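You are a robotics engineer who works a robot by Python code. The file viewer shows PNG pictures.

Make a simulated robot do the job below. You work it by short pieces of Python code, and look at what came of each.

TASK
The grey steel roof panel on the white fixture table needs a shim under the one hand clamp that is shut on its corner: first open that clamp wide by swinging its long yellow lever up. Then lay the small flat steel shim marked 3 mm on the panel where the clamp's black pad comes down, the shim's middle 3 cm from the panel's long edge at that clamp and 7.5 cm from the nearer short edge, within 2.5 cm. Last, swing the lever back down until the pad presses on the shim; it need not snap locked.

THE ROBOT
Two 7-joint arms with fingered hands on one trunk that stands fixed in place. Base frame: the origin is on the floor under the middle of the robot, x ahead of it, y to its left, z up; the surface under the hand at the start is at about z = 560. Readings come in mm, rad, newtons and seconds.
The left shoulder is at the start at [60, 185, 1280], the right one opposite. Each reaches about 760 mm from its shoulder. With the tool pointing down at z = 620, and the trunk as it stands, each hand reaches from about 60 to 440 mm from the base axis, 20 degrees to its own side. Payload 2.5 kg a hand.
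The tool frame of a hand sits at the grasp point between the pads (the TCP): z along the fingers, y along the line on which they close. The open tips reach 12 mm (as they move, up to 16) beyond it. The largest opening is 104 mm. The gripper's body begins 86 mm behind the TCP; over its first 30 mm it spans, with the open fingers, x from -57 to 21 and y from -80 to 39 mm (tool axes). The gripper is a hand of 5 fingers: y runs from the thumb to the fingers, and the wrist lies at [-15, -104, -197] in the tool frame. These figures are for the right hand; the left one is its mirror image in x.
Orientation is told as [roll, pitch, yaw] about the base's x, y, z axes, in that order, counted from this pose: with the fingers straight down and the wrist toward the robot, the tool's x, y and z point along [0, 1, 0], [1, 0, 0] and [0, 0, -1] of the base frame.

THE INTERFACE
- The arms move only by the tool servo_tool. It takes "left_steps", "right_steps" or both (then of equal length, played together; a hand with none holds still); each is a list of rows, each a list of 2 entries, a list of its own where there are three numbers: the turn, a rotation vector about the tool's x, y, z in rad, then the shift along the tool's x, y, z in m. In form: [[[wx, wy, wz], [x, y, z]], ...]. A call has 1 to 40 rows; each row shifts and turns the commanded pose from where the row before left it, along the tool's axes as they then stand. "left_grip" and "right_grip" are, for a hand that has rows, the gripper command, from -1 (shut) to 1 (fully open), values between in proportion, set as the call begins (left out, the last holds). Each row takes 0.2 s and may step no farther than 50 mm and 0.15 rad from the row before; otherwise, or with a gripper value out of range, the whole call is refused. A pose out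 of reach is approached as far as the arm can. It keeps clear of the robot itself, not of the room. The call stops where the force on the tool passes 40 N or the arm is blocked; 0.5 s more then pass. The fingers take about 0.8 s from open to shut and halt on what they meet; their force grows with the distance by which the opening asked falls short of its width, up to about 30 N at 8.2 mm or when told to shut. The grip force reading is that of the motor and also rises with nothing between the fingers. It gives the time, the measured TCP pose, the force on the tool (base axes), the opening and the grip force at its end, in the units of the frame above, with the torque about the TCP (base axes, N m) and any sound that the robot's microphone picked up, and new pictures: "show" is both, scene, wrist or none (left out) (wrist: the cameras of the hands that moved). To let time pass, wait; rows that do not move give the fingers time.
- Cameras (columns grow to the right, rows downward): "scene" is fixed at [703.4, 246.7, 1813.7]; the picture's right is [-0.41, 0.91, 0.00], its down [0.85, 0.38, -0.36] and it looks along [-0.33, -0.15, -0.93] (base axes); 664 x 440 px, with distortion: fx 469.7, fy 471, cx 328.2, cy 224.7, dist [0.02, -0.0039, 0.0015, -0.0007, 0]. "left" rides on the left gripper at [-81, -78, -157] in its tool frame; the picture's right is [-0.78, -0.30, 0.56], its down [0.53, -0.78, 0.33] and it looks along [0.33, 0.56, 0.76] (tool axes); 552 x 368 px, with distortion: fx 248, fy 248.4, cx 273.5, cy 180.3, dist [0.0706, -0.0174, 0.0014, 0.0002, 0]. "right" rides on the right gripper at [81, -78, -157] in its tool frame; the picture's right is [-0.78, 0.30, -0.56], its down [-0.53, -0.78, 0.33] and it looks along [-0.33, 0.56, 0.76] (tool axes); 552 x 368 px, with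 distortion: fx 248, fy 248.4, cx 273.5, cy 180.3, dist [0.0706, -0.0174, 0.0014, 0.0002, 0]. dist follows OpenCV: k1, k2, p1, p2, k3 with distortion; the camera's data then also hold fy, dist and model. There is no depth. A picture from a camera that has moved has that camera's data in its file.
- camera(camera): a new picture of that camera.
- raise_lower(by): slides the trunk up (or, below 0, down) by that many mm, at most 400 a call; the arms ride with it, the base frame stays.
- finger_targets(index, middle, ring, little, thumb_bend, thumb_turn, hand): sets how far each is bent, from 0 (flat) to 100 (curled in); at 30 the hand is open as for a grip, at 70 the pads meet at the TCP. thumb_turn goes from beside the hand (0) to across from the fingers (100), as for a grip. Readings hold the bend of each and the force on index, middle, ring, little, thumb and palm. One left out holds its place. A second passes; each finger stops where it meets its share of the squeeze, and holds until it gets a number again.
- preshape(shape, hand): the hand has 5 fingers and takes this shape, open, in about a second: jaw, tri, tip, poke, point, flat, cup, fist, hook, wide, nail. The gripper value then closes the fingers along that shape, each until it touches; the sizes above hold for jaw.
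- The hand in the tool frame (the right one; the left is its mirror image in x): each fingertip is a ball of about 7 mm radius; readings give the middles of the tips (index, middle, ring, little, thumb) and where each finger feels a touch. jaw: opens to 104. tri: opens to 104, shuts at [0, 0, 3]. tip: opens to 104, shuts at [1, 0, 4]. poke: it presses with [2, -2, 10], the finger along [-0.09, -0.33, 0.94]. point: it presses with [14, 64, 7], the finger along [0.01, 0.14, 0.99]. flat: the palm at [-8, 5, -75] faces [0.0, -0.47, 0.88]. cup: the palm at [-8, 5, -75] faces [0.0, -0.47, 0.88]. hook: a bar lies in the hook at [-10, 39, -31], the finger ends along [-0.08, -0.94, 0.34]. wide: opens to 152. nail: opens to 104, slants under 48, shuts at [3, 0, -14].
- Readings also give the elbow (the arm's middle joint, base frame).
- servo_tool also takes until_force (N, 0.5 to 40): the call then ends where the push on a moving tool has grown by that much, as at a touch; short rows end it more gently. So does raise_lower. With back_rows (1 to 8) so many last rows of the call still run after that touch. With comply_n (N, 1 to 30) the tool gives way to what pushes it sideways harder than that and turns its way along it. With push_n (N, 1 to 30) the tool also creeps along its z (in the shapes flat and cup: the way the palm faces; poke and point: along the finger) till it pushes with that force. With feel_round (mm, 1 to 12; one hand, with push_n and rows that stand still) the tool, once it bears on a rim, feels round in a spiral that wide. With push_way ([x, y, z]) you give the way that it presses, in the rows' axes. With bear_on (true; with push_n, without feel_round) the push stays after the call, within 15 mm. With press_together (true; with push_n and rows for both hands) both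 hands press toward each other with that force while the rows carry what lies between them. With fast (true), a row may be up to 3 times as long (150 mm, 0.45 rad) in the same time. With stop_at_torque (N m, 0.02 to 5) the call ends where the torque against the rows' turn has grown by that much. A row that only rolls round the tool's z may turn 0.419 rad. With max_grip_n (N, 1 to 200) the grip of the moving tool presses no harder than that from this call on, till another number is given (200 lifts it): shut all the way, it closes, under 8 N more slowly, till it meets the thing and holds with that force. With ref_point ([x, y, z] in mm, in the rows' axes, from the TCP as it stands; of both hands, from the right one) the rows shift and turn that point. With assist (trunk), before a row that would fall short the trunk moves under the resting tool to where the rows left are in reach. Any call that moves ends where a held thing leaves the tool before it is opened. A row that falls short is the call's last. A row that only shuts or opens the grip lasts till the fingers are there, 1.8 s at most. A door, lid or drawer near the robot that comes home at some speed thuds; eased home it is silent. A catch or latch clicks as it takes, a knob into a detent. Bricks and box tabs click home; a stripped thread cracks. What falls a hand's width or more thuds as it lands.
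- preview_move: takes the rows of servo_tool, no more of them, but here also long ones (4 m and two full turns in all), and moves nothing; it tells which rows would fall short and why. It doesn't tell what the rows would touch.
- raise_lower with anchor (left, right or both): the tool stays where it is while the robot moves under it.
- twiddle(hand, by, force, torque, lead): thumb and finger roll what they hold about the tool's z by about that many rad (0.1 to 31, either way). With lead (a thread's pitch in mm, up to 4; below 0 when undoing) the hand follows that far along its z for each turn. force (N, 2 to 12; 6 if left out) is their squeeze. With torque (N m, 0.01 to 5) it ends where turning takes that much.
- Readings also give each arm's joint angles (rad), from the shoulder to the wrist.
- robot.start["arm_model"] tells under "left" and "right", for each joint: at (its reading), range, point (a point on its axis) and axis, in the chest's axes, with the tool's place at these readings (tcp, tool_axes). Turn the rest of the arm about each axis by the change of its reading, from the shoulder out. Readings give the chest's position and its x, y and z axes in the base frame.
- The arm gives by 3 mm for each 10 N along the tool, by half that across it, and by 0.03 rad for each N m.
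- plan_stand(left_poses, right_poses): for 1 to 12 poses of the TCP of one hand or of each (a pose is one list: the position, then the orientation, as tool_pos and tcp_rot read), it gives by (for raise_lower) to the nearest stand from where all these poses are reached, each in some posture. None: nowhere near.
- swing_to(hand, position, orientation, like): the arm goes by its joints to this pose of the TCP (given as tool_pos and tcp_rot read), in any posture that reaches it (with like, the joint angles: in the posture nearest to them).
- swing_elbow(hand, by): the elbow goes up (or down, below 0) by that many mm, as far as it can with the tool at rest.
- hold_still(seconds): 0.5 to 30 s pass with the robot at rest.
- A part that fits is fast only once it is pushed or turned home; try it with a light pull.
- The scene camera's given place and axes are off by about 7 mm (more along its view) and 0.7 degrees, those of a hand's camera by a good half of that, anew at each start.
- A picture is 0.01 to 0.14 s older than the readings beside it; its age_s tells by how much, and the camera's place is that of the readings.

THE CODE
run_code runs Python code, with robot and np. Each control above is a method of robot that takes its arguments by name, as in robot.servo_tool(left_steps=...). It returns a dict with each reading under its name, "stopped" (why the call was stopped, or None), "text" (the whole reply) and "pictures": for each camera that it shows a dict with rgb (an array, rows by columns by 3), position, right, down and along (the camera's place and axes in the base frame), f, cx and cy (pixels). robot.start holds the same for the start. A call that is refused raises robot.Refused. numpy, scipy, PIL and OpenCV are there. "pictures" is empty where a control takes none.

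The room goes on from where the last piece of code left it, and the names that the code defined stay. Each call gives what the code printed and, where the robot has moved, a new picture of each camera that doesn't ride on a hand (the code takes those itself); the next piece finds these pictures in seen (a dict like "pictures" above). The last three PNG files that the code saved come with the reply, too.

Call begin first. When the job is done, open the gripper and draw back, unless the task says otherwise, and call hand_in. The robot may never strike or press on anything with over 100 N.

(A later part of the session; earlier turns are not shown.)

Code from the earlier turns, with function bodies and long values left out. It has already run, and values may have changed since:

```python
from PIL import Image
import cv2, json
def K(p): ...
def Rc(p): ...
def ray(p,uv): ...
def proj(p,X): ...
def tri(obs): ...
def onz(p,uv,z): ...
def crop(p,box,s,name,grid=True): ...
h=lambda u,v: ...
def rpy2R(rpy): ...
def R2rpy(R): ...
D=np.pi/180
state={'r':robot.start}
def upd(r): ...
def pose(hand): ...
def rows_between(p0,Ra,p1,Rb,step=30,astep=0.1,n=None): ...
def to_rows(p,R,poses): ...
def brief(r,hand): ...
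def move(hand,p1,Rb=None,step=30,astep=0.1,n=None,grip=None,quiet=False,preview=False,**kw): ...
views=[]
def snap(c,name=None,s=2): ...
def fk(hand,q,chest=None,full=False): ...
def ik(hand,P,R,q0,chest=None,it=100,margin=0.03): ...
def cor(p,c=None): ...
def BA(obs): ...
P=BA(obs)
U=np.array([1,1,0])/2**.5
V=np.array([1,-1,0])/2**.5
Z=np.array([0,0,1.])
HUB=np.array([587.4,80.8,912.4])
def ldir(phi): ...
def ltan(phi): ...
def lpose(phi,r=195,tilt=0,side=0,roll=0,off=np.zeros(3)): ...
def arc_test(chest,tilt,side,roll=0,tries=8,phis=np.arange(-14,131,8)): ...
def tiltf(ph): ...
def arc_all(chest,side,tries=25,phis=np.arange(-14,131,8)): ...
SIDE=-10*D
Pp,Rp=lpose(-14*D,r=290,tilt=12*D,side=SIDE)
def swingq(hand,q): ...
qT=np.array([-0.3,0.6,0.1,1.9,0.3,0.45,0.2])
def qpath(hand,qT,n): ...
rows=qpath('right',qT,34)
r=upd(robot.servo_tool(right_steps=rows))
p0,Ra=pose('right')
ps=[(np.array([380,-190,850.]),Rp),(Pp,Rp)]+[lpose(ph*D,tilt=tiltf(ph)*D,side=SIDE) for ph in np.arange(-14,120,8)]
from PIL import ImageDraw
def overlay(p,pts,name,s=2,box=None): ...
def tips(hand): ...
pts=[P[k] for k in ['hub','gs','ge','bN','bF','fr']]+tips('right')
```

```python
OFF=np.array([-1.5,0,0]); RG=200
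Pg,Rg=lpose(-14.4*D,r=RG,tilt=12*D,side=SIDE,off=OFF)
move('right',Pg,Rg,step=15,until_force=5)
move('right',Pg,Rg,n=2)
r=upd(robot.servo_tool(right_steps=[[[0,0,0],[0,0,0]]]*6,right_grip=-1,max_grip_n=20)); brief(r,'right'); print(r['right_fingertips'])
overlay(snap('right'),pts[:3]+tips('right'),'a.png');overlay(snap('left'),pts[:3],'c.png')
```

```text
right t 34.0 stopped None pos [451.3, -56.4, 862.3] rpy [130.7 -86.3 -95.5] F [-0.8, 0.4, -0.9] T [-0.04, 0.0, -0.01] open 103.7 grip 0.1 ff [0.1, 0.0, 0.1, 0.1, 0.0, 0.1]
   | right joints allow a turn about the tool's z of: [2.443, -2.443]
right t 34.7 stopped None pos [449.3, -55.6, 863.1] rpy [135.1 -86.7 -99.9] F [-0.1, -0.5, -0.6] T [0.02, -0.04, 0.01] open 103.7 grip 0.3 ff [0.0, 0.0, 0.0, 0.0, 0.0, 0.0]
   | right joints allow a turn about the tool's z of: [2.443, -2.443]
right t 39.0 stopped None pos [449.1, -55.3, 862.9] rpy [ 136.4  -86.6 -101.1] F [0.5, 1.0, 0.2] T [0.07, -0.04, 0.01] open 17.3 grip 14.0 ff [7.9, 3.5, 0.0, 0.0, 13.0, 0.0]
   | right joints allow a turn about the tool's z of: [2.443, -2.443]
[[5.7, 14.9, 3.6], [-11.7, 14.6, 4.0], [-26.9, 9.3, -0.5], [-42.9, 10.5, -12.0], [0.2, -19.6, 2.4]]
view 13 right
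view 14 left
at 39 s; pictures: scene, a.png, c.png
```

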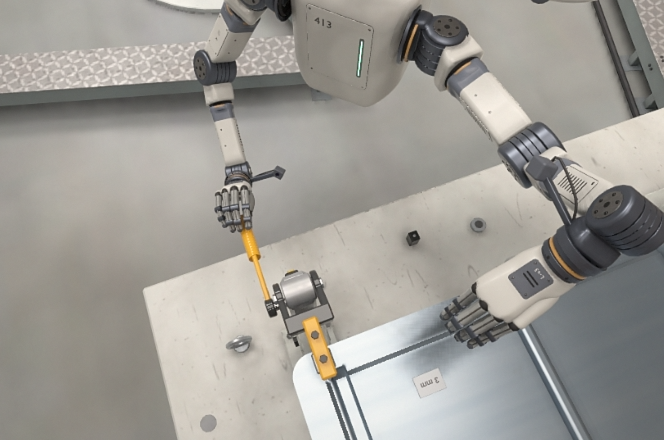

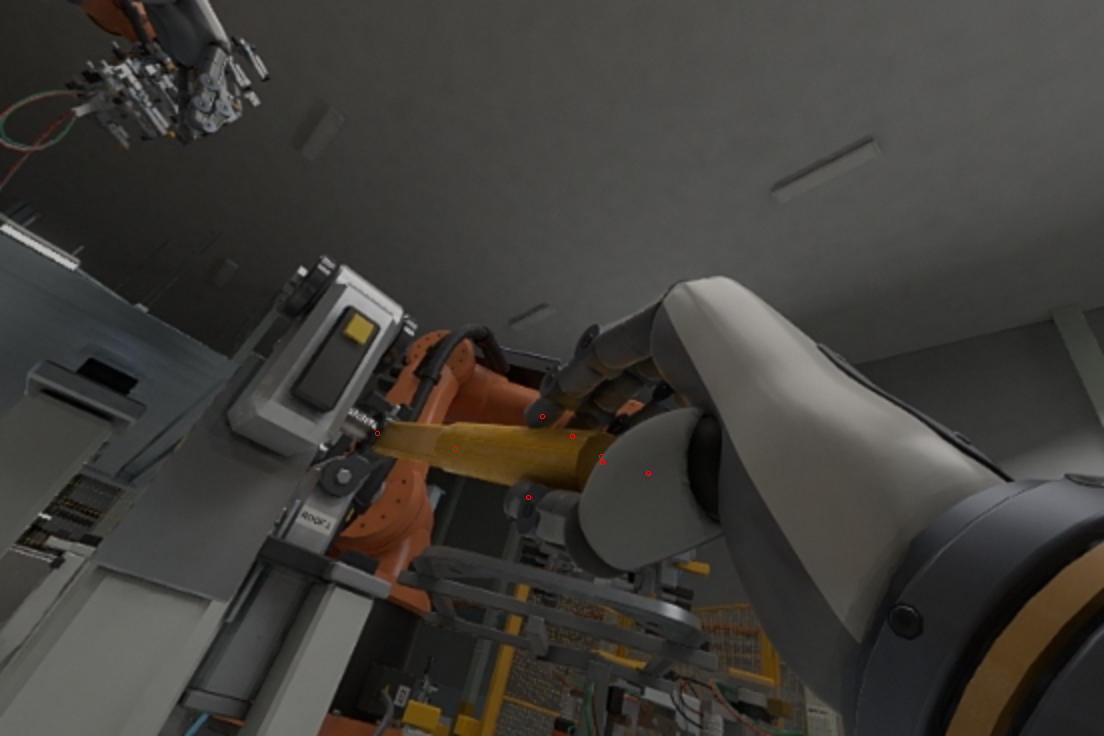

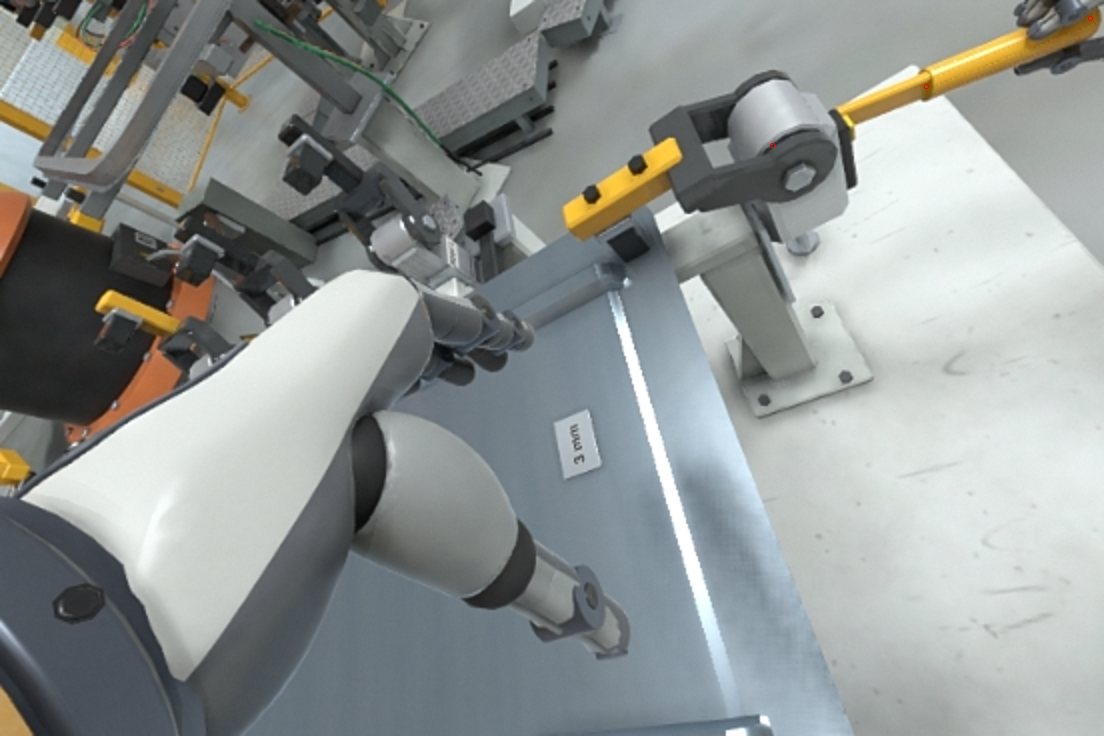

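```python
def cur_phi():
    p,R=pose('right'); d=p+R@OFF-HUB
    return np.arctan2(d[2],-d@U)/D,np.hypot(d[2],d@U),d@V
def arc(ph1,dph=2.0,tf=tiltf,r=None,**kw):
    ph0,r0,v0=cur_phi(); n=int(max(1,np.ceil(abs(ph1-ph0)/dph)))
    ps=[lpose(ph*D,r=RG if r is None else r,tilt=tf(ph)*D,side=SIDE,off=OFF) for ph in np.linspace(ph0,ph1,n+1)[1:]]
    p0,Ra=pose('right')
    rr=upd(robot.servo_tool(right_steps=to_rows(p0,Ra,ps)+[[[0,0,0],[0,0,0]]]*2,**kw))
    ph,r0,v0=cur_phi(); F=np.array(rr['right_wrist_force'])
    print(f"phi {ph:.1f} r {r0:.1f} v {v0:.1f} Ft {F@ltan(ph*D):.1f} Fr {F@ldir(ph*D):.1f} Fv {F@V:.1f}",'T',rr['right_torque'],'open',rr['right_opening'],'ff',rr['right_finger forces'],'stopped',rr['stopped'],'tips',rr['right_fingertips'][0],rr['right_fingertips'][4])
    for l in rr['text'].split('\n'):
        if not l.startswith(('left_','right_','t:','chest','trunk travel','right joints')): print('   |',l)
    return rr
for ph in [-12,-9,-6,-2]:
    rr=arc(ph,dph=1)
    if rr['stopped'] or np.linalg.norm(rr['right_wrist_force'])>28: break
snap('left','a.png');
```

```text
phi -12.6 r 200.3 v 0.3 Ft -6.1 Fr -1.1 Fv 0.4 T [0.06, -0.06, 0.02] open 16.4 ff [10.5, 5.5, 0.0, 0.1, 19.5, 0.0] stopped None tips [5.3, 13.6, 4.0] [-0.5, -19.4, 2.5]
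phi -8.6 r 200.3 v -1.6 Ft -5.2 Fr -0.9 Fv 0.4 T [0.03, 0.0, -0.02] open 16.5 ff [9.8, 5.3, 0.0, 0.1, 19.4, 0.1] stopped None tips [5.3, 13.6, 4.0] [-0.5, -19.4, 2.5]
phi -5.9 r 199.7 v -2.3 Ft -6.8 Fr 0.5 Fv -2.9 T [-0.03, 0.02, 0.01] open 16.6 ff [10.3, 4.5, 0.0, 0.1, 19.6, 0.1] stopped None tips [5.3, 13.6, 4.0] [-0.5, -19.4, 2.5]
phi -2.1 r 200.3 v -0.7 Ft -5.9 Fr -1.5 Fv -6.0 T [-0.01, 0.02, 0.04] open 15.7 ff [10.0, 3.7, 0.1, 0.0, 18.6, 0.0] stopped None tips [5.8, 15.6, 3.9] [-0.5, -19.4, 2.5]
view 15 left
at 44 s; pictures: scene, a.png
```

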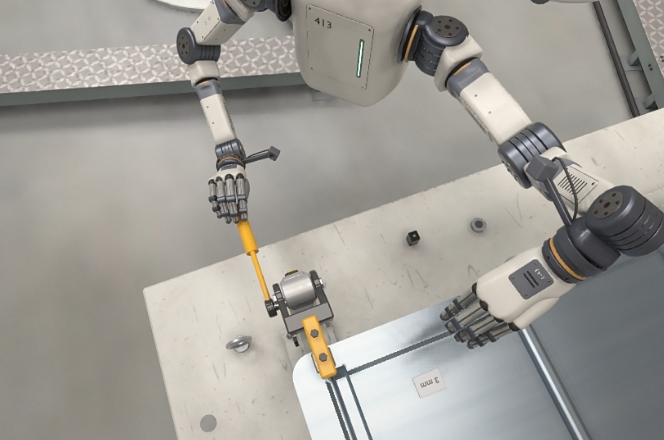

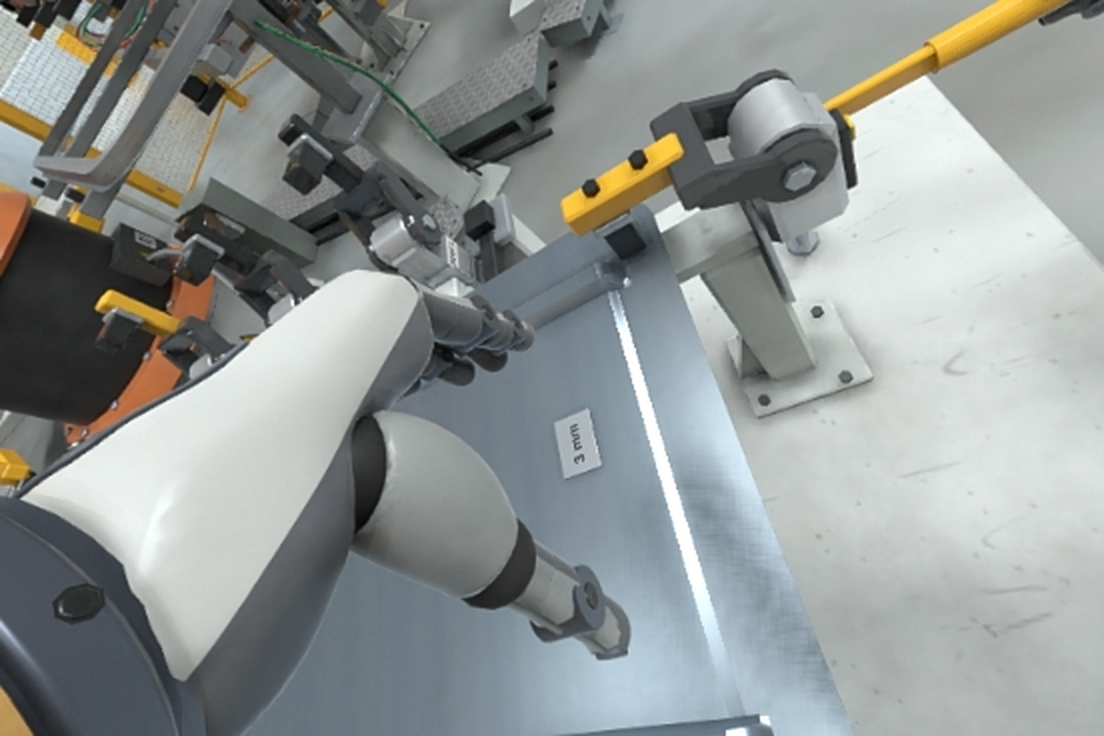

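```python
def arc(ph1,dph=2.0,tf=tiltf,**kw):
    ph0,r0,v0=cur_phi(); n=int(max(1,np.ceil(abs(ph1-ph0)/dph)))
    F=np.array(state['r']['right_wrist_force']); dv=np.clip(0.2*(F@V),-2,2); dr=np.clip(0.25*(F@ldir(ph0*D)),-2,2)
    ps=[]
    for s in np.linspace(0,1,n+1):
        ph=ph0+(ph1-ph0)*s; p,R=lpose(ph*D,r=r0+dr*s,tilt=tf(ph)*D,side=SIDE,off=OFF); ps.append((p+V*dv*s,R))
    rr=upd(robot.servo_tool(right_steps=to_rows(*ps[0],ps[1:])+[[[0,0,0],[0,0,0]]]*2,**kw))
    ph,r0,v0=cur_phi(); F=np.array(rr['right_wrist_force'])
    print(f"phi {ph:.1f} r {r0:.1f} v {v0:.1f} Ft {F@ltan(ph*D):.1f} Fr {F@ldir(ph*D):.1f} Fv {F@V:.1f}",'T',rr['right_torque'],'open',rr['right_opening'],'ff',rr['right_finger forces'],'stopped',rr['stopped'],'tips',rr['right_fingertips'][0],rr['right_fingertips'][4])
    for l in rr['text'].split('\n'):
        if not l.startswith(('left_','right_','t:','chest','trunk travel','right joints')): print('   |',l)
    return rr
for ph in [4,12,20,28,36,44]:
    rr=arc(ph,dph=2)
    if rr['stopped'] or np.linalg.norm(rr['right_wrist_force'])>18: break
snap('left','a.png');snap('right','b.png');print(rr['right_joint angles'],rr['right_elbow'])
```

```text
phi 3.6 r 199.7 v -0.0 Ft -6.2 Fr 0.6 Fv -5.2 T [-0.06, 0.02, 0.01] open 15.6 ff [9.5, 3.9, 0.0, 0.0, 19.0, 0.1] stopped None tips [6.0, 13.7, 4.1] [-0.5, -19.4, 2.5]
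phi 11.7 r 200.9 v -0.8 Ft -6.7 Fr 0.6 Fv -4.1 T [-0.01, 0.14, 0.03] open 14.8 ff [8.3, 3.7, 0.0, 0.0, 18.8, 0.0] stopped None tips [6.7, 12.8, 4.1] [-0.5, -19.4, 2.5]
phi 20.3 r 201.3 v -2.1 Ft -6.7 Fr 0.7 Fv -3.7 T [-0.05, 0.12, -0.01] open 14.8 ff [8.6, 4.4, 0.1, 0.1, 19.3, 0.0] stopped None tips [8.3, 13.3, 3.3] [-0.5, -19.4, 2.5]
phi 27.8 r 202.0 v -1.4 Ft -7.7 Fr 0.4 Fv -4.3 T [-0.09, 0.14, -0.02] open 14.7 ff [8.9, 4.5, 0.0, 0.0, 19.6, 0.0] stopped None tips [8.3, 13.3, 3.3] [-0.5, -19.4, 2.5]
phi 36.4 r 202.4 v -1.5 Ft -7.2 Fr -1.7 Fv -2.8 T [-0.08, 0.12, -0.02] open 15.9 ff [8.9, 5.7, 0.0, 0.0, 20.1, 0.0] stopped None tips [5.7, 12.9, 3.5] [-0.2, -20.0, 2.3]
phi 43.7 r 202.1 v -1.6 Ft -7.0 Fr -2.2 Fv -1.6 T [-0.09, 0.16, 0.0] open 15.9 ff [8.7, 5.9, 0.0, 0.1, 20.5, 0.0] stopped None tips [5.7, 12.9, 3.5] [-0.2, -20.0, 2.3]
view 16 left
view 17 right
[0.372, 0.243, -0.23, 2.276, 0.618, -0.986, -0.157] [172.4, -243.4, 891.7]
at 52 s; pictures: scene, a.png, b.png
```

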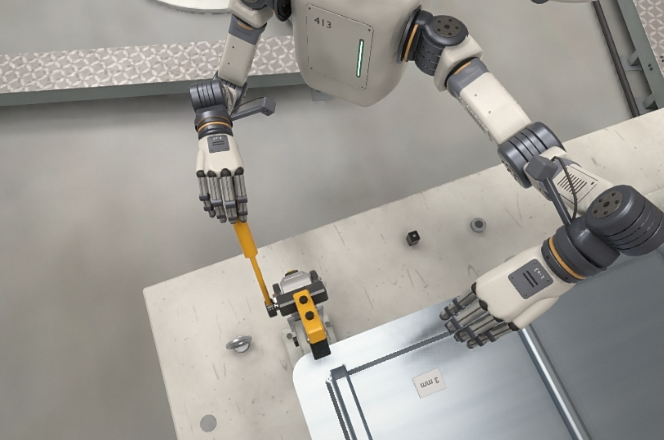

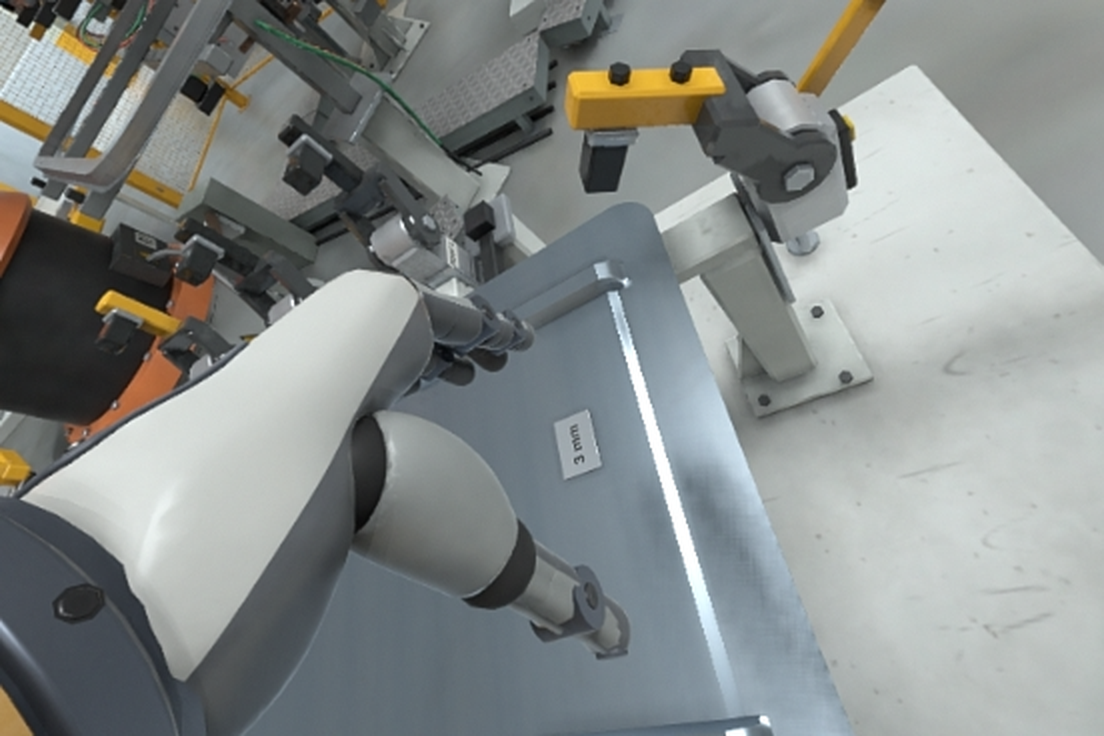

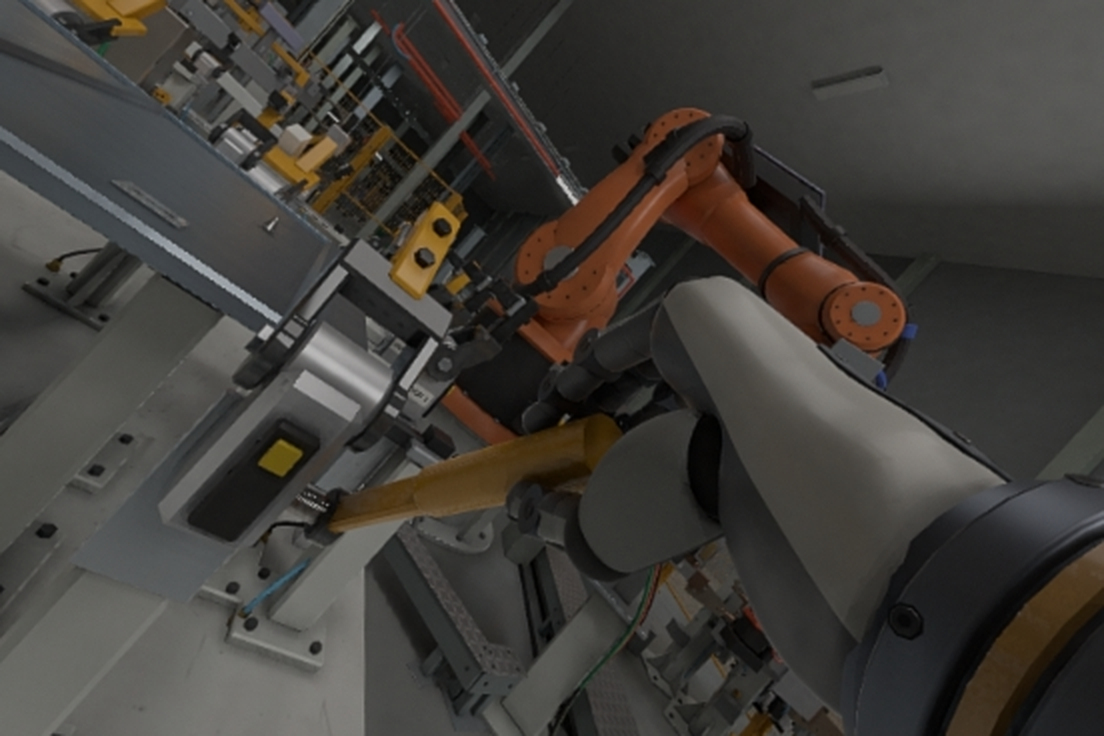

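```python
for ph in [50,56,62,68,73]:
    rr=arc(ph,dph=1.5,until_force=8)
    if rr['stopped'] or np.linalg.norm(rr['right_wrist_force'])>14: break
snap('left','a.png');snap('right','b.png');print(rr['right_joint angles'],rr['right_elbow'])
```

```text
phi 50.3 r 201.2 v -1.7 Ft -6.9 Fr -0.4 Fv -2.1 T [-0.18, 0.19, 0.0] open 16.0 ff [11.0, 5.9, 0.1, 0.0, 20.3, 0.0] stopped None tips [4.9, 13.0, 4.5] [-0.2, -20.0, 2.3]
phi 55.8 r 201.2 v -1.8 Ft -7.7 Fr -0.3 Fv -0.6 T [-0.19, 0.22, -0.02] open 16.4 ff [10.0, 5.8, 0.0, 0.0, 20.8, 0.0] stopped None tips [4.9, 13.0, 4.5] [-0.2, -20.0, 2.3]
phi 62.4 r 202.1 v -3.2 Ft -6.0 Fr -1.8 Fv -1.6 T [-0.17, 0.2, 0.0] open 16.4 ff [10.4, 6.1, 0.0, 0.1, 21.0, 0.1] stopped None tips [4.9, 13.0, 4.5] [-0.2, -20.0, 2.3]
phi 67.7 r 203.2 v -2.9 Ft -6.2 Fr -1.1 Fv -1.8 T [-0.16, 0.2, -0.04] open 16.4 ff [9.2, 6.5, 0.0, 0.1, 21.2, 0.1] stopped None tips [4.9, 13.0, 4.5] [-0.2, -20.0, 2.3]
phi 73.2 r 200.9 v -2.6 Ft -5.9 Fr -1.3 Fv -0.4 T [-0.21, 0.23, -0.03] open 16.7 ff [9.9, 8.0, 0.0, 0.0, 22.3, 0.0] stopped None tips [5.0, 14.1, 4.5] [-0.3, -19.4, 2.9]
view 18 left
view 19 right
[1.131, 0.216, -0.607, 1.77, 0.693, -1.316, 0.129] [307.9, -234.0, 1028.3]
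at 60 s; pictures: scene, a.png, b.png
```

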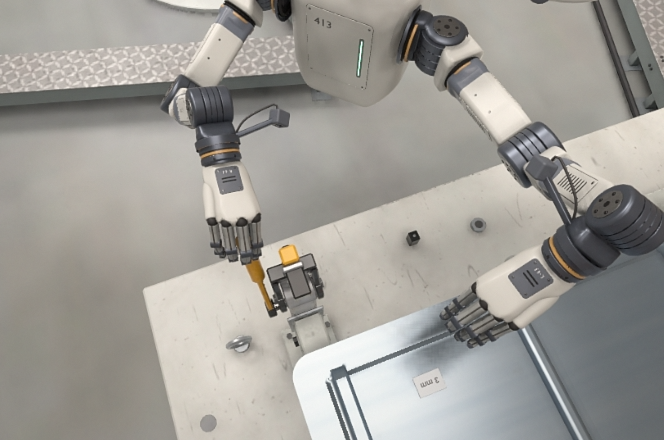

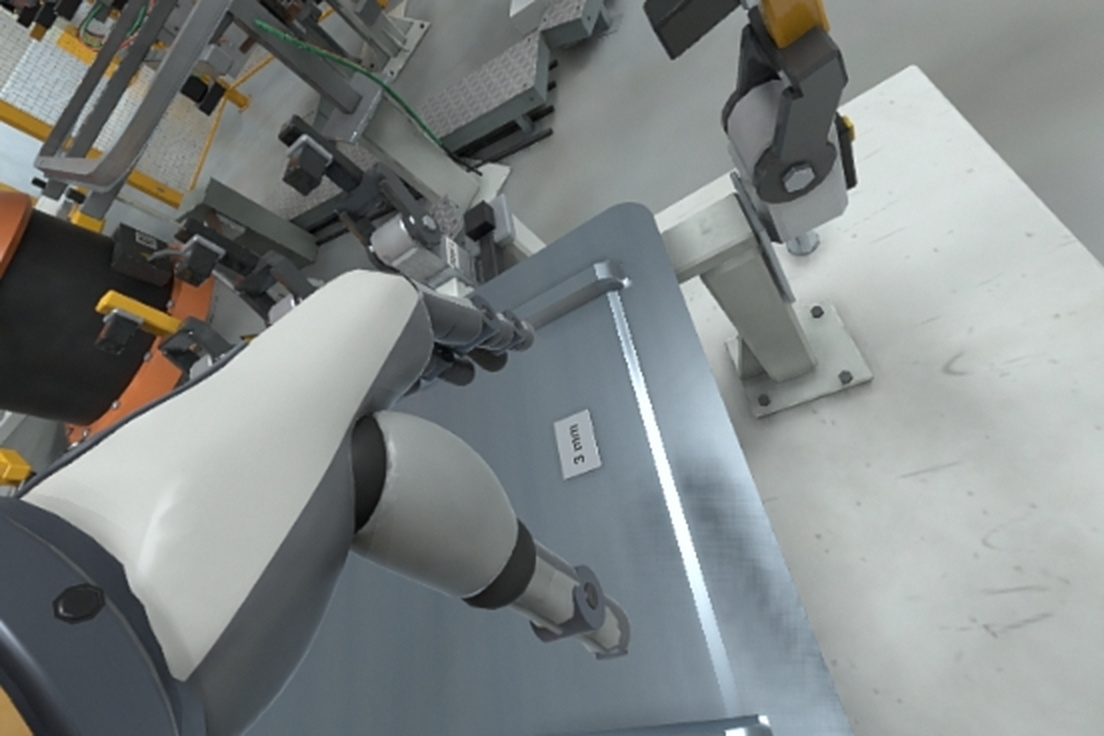

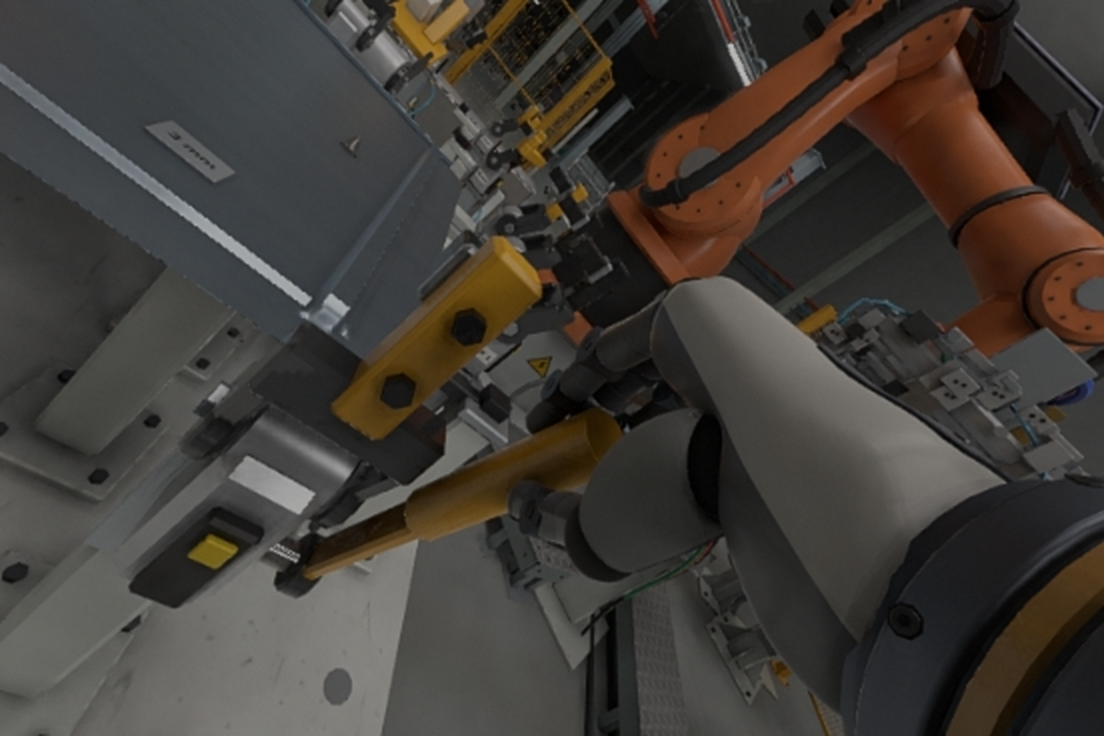

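```python
tf2=lambda ph: tiltf(min(ph,73))
for ph in [77,81,85]:
    rr=arc(ph,dph=1,tf=tf2,until_force=6)
    if rr['stopped'] or np.linalg.norm(rr['right_wrist_force'])>12: break
snap('left','a.png');snap('right','b.png');print(rr['right_joint angles'],rr['right_elbow'])
```

```text
phi 77.0 r 200.6 v -2.4 Ft -5.3 Fr -0.1 Fv 0.3 T [-0.21, 0.24, -0.03] open 16.8 ff [9.9, 8.6, 0.1, 0.1, 21.7, 0.1] stopped None tips [5.0, 14.1, 4.5] [-0.3, -19.4, 2.9]
phi 79.8 r 202.2 v -0.9 Ft -4.6 Fr -1.0 Fv 0.3 T [-0.12, 0.16, 0.09] open 16.8 ff [8.1, 7.9, 0.0, 0.0, 19.7, 0.0] stopped stopped in row 5 (right hand): the force on the tool changed by as much as was asked; the commanded pose now lies on the row's line, as far along as the tool got tips [5.7, 13.3, 4.8] [0.7, -20.3, 3.0]
   | stopped in row 5 (right hand): the force on the tool changed by as much as was asked; the commanded pose now lies on the row's line, as far along as the tool got
view 20 left
view 21 right
[1.326, 0.187, -0.745, 1.541, 0.812, -1.325, 0.138] [324.3, -224.9, 1080.4]
at 63 s; pictures: scene, a.png, b.png
```

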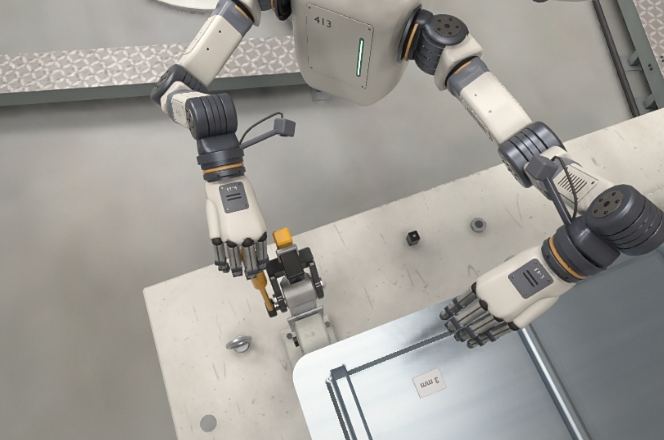

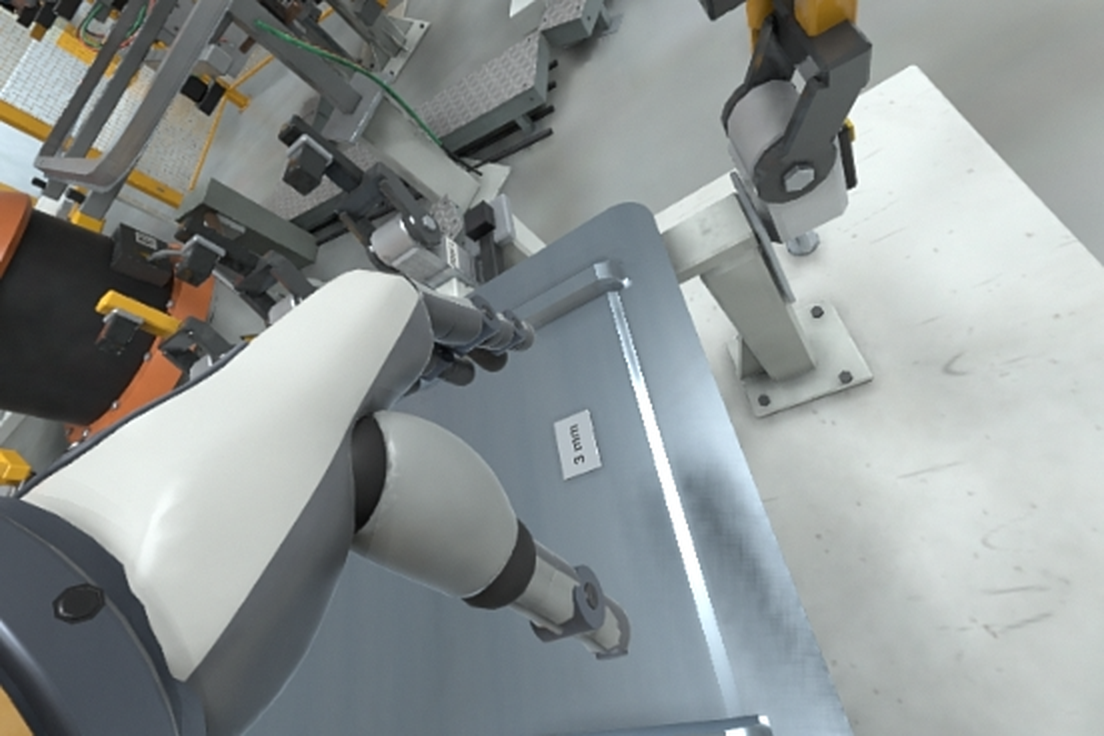

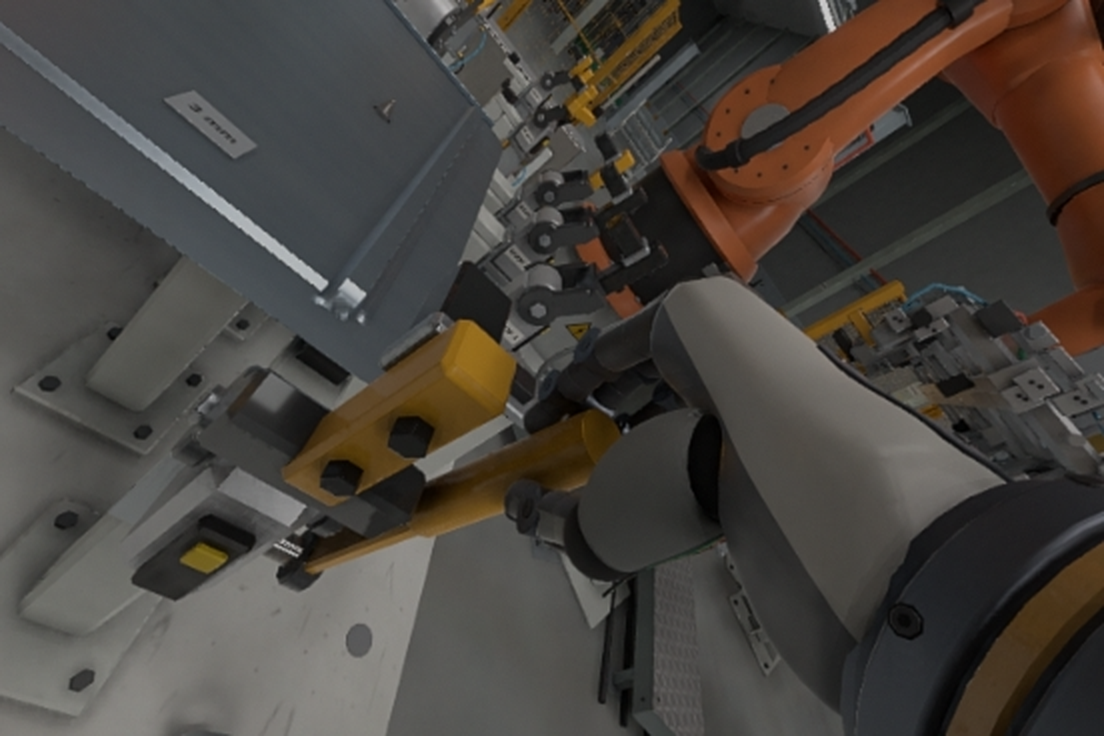

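```python
rr=arc(83,dph=0.5,tf=tf2,until_force=6)
p=snap('right','b.png')
```

```text
phi 80.1 r 201.9 v -2.1 Ft -4.7 Fr -1.0 Fv 0.4 T [-0.12, 0.13, 0.03] open 16.6 ff [8.6, 7.7, 0.0, 0.0, 19.2, 0.1] stopped stopped in row 4 (right hand): the force on the tool changed by as much as was asked; the commanded pose now lies on the row's line, as far along as the tool got tips [5.9, 12.0, 4.2] [0.7, -20.3, 3.0]
   | stopped in row 4 (right hand): the force on the tool changed by as much as was asked; the commanded pose now lies on the row's line, as far along as the tool got
view 22 right
at 64 s; pictures: scene, b.png
```

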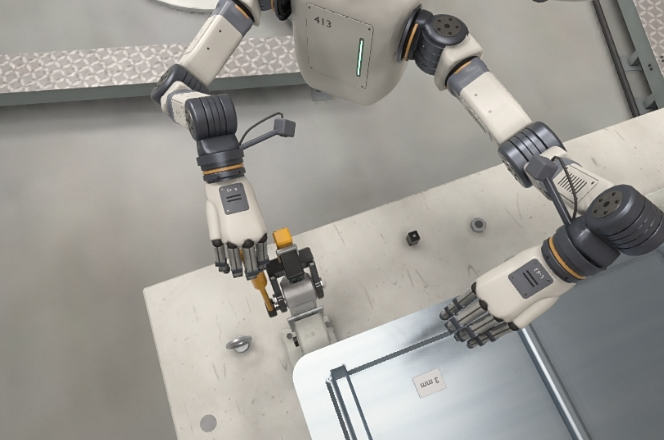

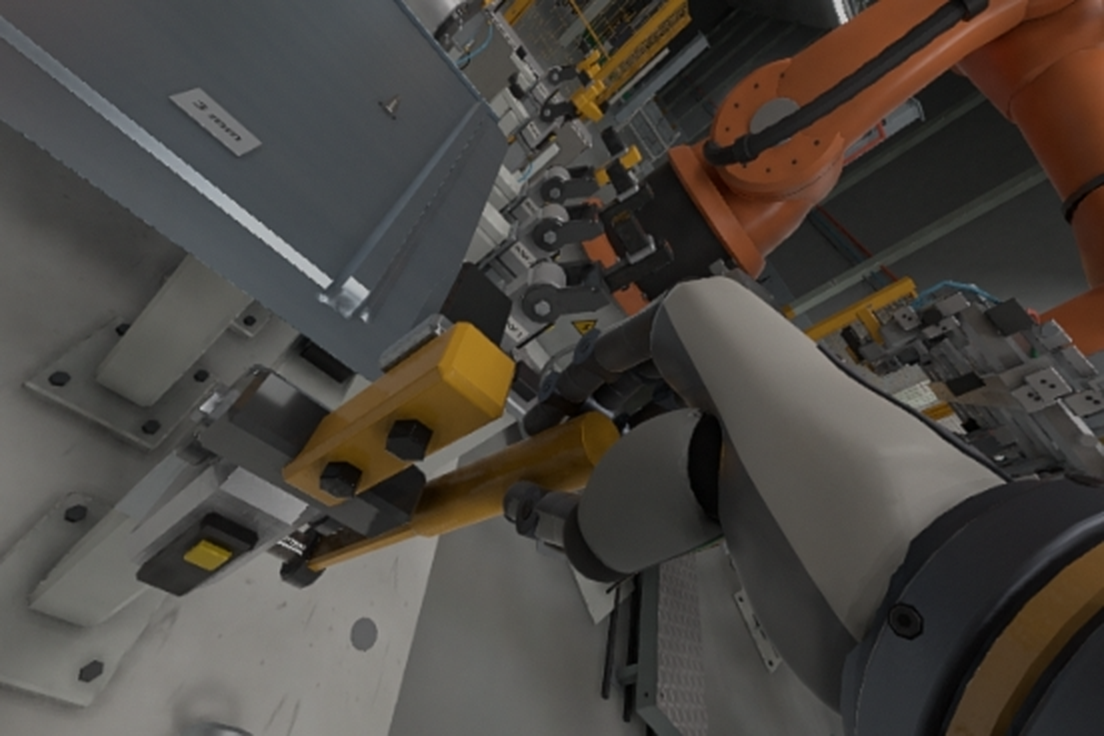

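```python
P_open,R_open=pose('right')
r=upd(robot.servo_tool(right_steps=[[[0,0,0],[0,0,0]]]*6,right_grip=-0.05)); brief(r,'right')
r=upd(robot.hold_still(seconds=1.5)); brief(r,'right')
snap('right','a.png')
if max(r['right_finger forces'])<0.6:
    move('right',P_open+ldir(80*D)*70,step=12,until_force=5)
snap('right','b.png');
```

```text
right t 67.2 stopped None pos [560.0, 58.4, 1111.0] rpy [-10.5 -21.9  47.7] F [0.3, 0.6, 0.0] T [0.01, -0.01, 0.02] open 49.9 grip 0.1 ff [0.0, 0.0, 0.0, 0.1, 0.0, 0.1]
   | right joints allow a turn about the tool's z of: [1.571, -1.222]
right t 68.7 stopped None pos [560.0, 58.5, 1111.0] rpy [-10.5 -21.9  47.7] F [0.2, -0.5, -0.4] T [-0.01, 0.03, -0.01] open 49.9 grip 0.0 ff [0.0, 0.0, 0.0, 0.0, 0.0, 0.0]
view 23 right
right t 72.0 stopped None pos [552.1, 52.5, 1180.7] rpy [-10.5 -21.9  47.7] F [-0.5, 0.6, 0.2] T [-0.01, 0.02, 0.01] open 49.9 grip 0.0 ff [0.0, 0.1, 0.1, 0.0, 0.1, 0.1]
   | right joints allow a turn about the tool's z of: [1.92, -1.047]
view 24 right
at 72 s; pictures: scene, a.png, b.png
```

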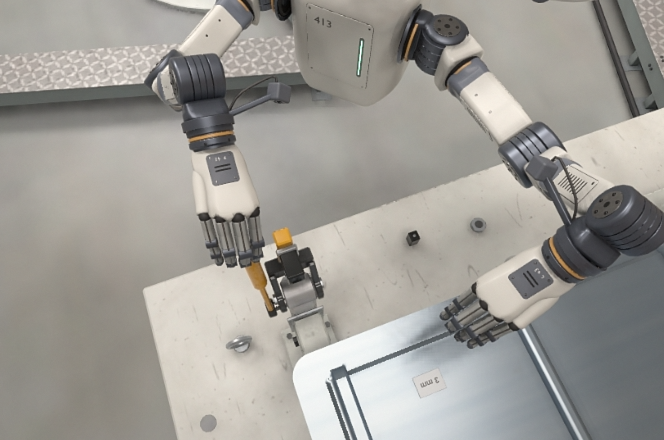

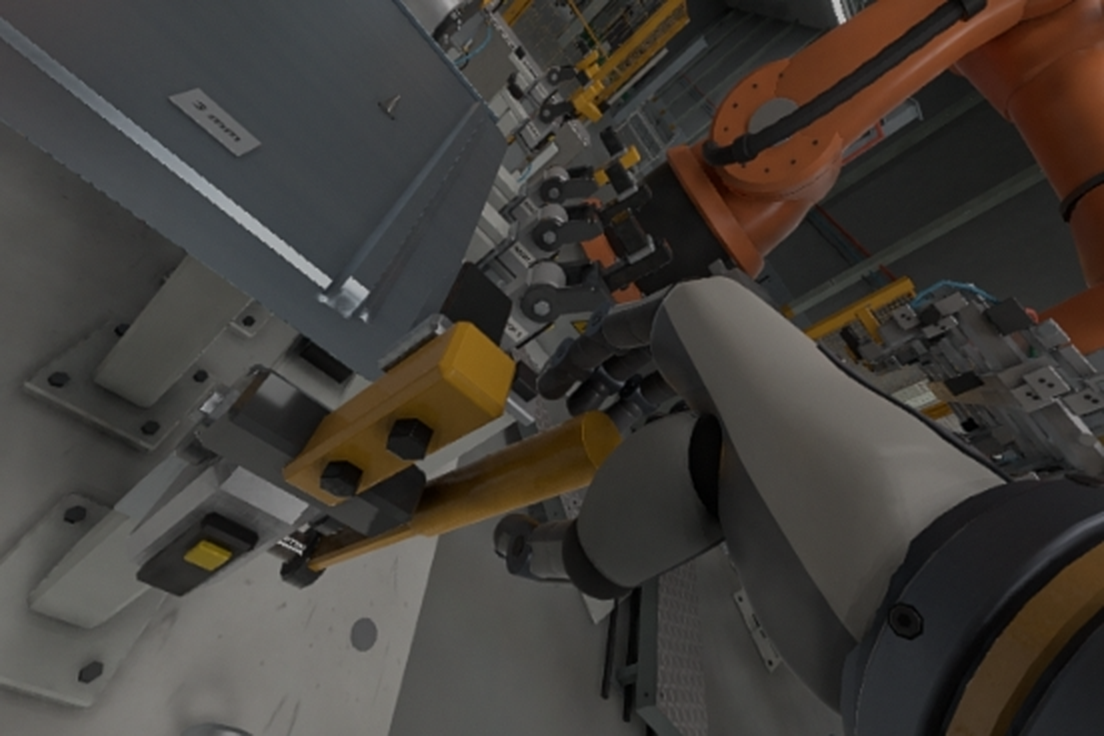

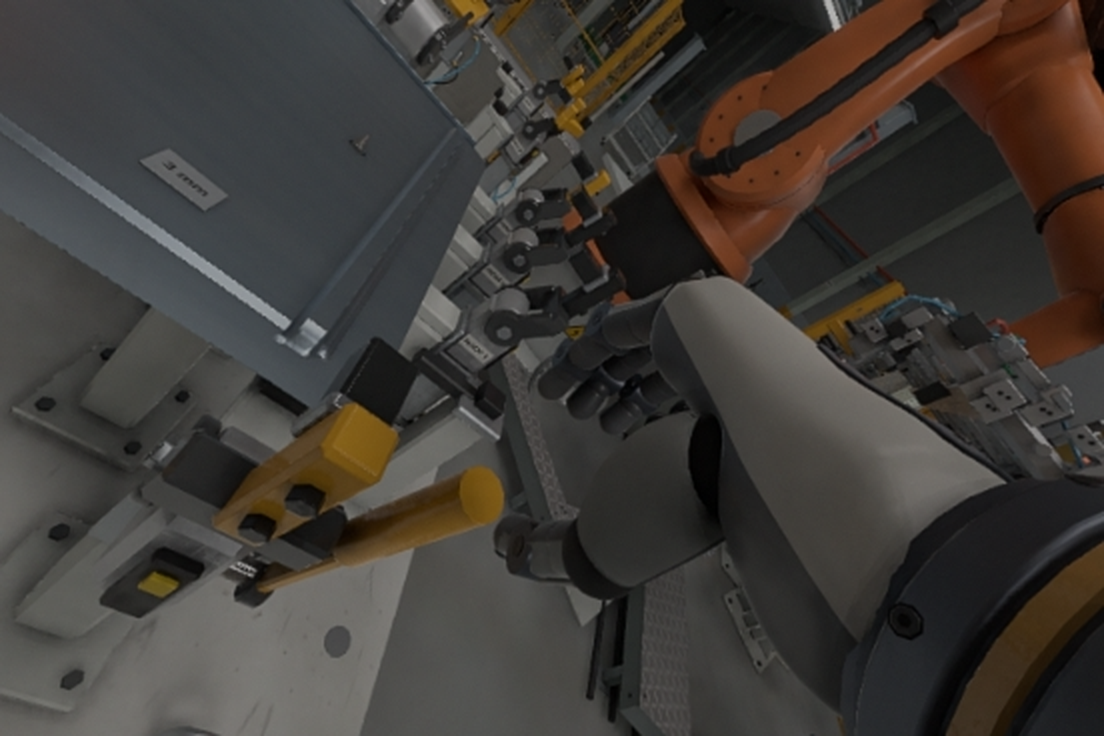

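```python
move('right',[560,-90,1210])
pr=snap('right'); ps_=snap('scene'); pl=snap('left')
def uvz(u,v,z): return U*u+V*v+Z*z
def touv(X): return np.array([X@U,X@V,X[2]])
def rect(p,z,u0=520,u1=760,v0=80,v1=420,s=3,name=None,marks=[]):
    vv,uu=np.meshgrid(np.arange(v0,v1,1/s),np.arange(u1,u0,-1/s))
    X=uu[...,None]*U+vv[...,None]*V+z*Z
    px=proj(cor(p),X.reshape(-1,3)).reshape(uu.shape+(2,)).astype(np.float32)
    im=Image.fromarray(cv2.remap(p['rgb'],px[...,0],px[...,1],cv2.INTER_CUBIC)); d=ImageDraw.Draw(im)
    for v in range((v0//20+1)*20,v1,20):
        d.text(((v-v0)*s-8,0),str(v),fill='red')
        for u in range((u0//20+1)*20,u1,20):
            x,y=(v-v0)*s,(u1-u)*s; d.line([x-2,y,x+2,y],fill='red'); d.line([x,y-2,x,y+2],fill='red'); d.text((0,y-5),str(u),fill='red')
    for (u,v) in marks:
        x,y=(v-v0)*s,(u1-u)*s; d.ellipse([x-4,y-4,x+4,y+4],outline='lime')
    if name: im.save(name)
    return im
for k in ['ec','ef','i_f','ic','bN','bF','fl','fr']: print(k,touv(P[k]))
rect(ps_,953,name='a.png');rect(pl,953,name='b.png');rect(views[24],953,name='c.png');
```

```text
right t 73.5 stopped None pos [559.6, -92.1, 1208.9] rpy [-10.4 -21.7  47.5] F [0.4, -0.2, -0.1] T [-0.02, 0.02, -0.04] open 49.9 grip 0.0 ff [0.0, 0.1, 0.0, 0.0, 0.1, 0.0]
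   | right joints allow a turn about the tool's z of: [2.443, -0.873]
view 25 right
view 26 scene
view 27 left
ec [683.385 164.763 956.798]
ef [684.457 115.925 954.541]
i_f [719.281 115.146 954.169]
ic [718.794 164.814 954.255]
bN [ 566.547  300.194 1030.723]
bF [ 606.723  300.122 1030.578]
fl [476.299 257.023 979.477]
fr [475.103 345.473 980.994]
at 73 s; pictures: scene, a.png, b.png, c.png
```

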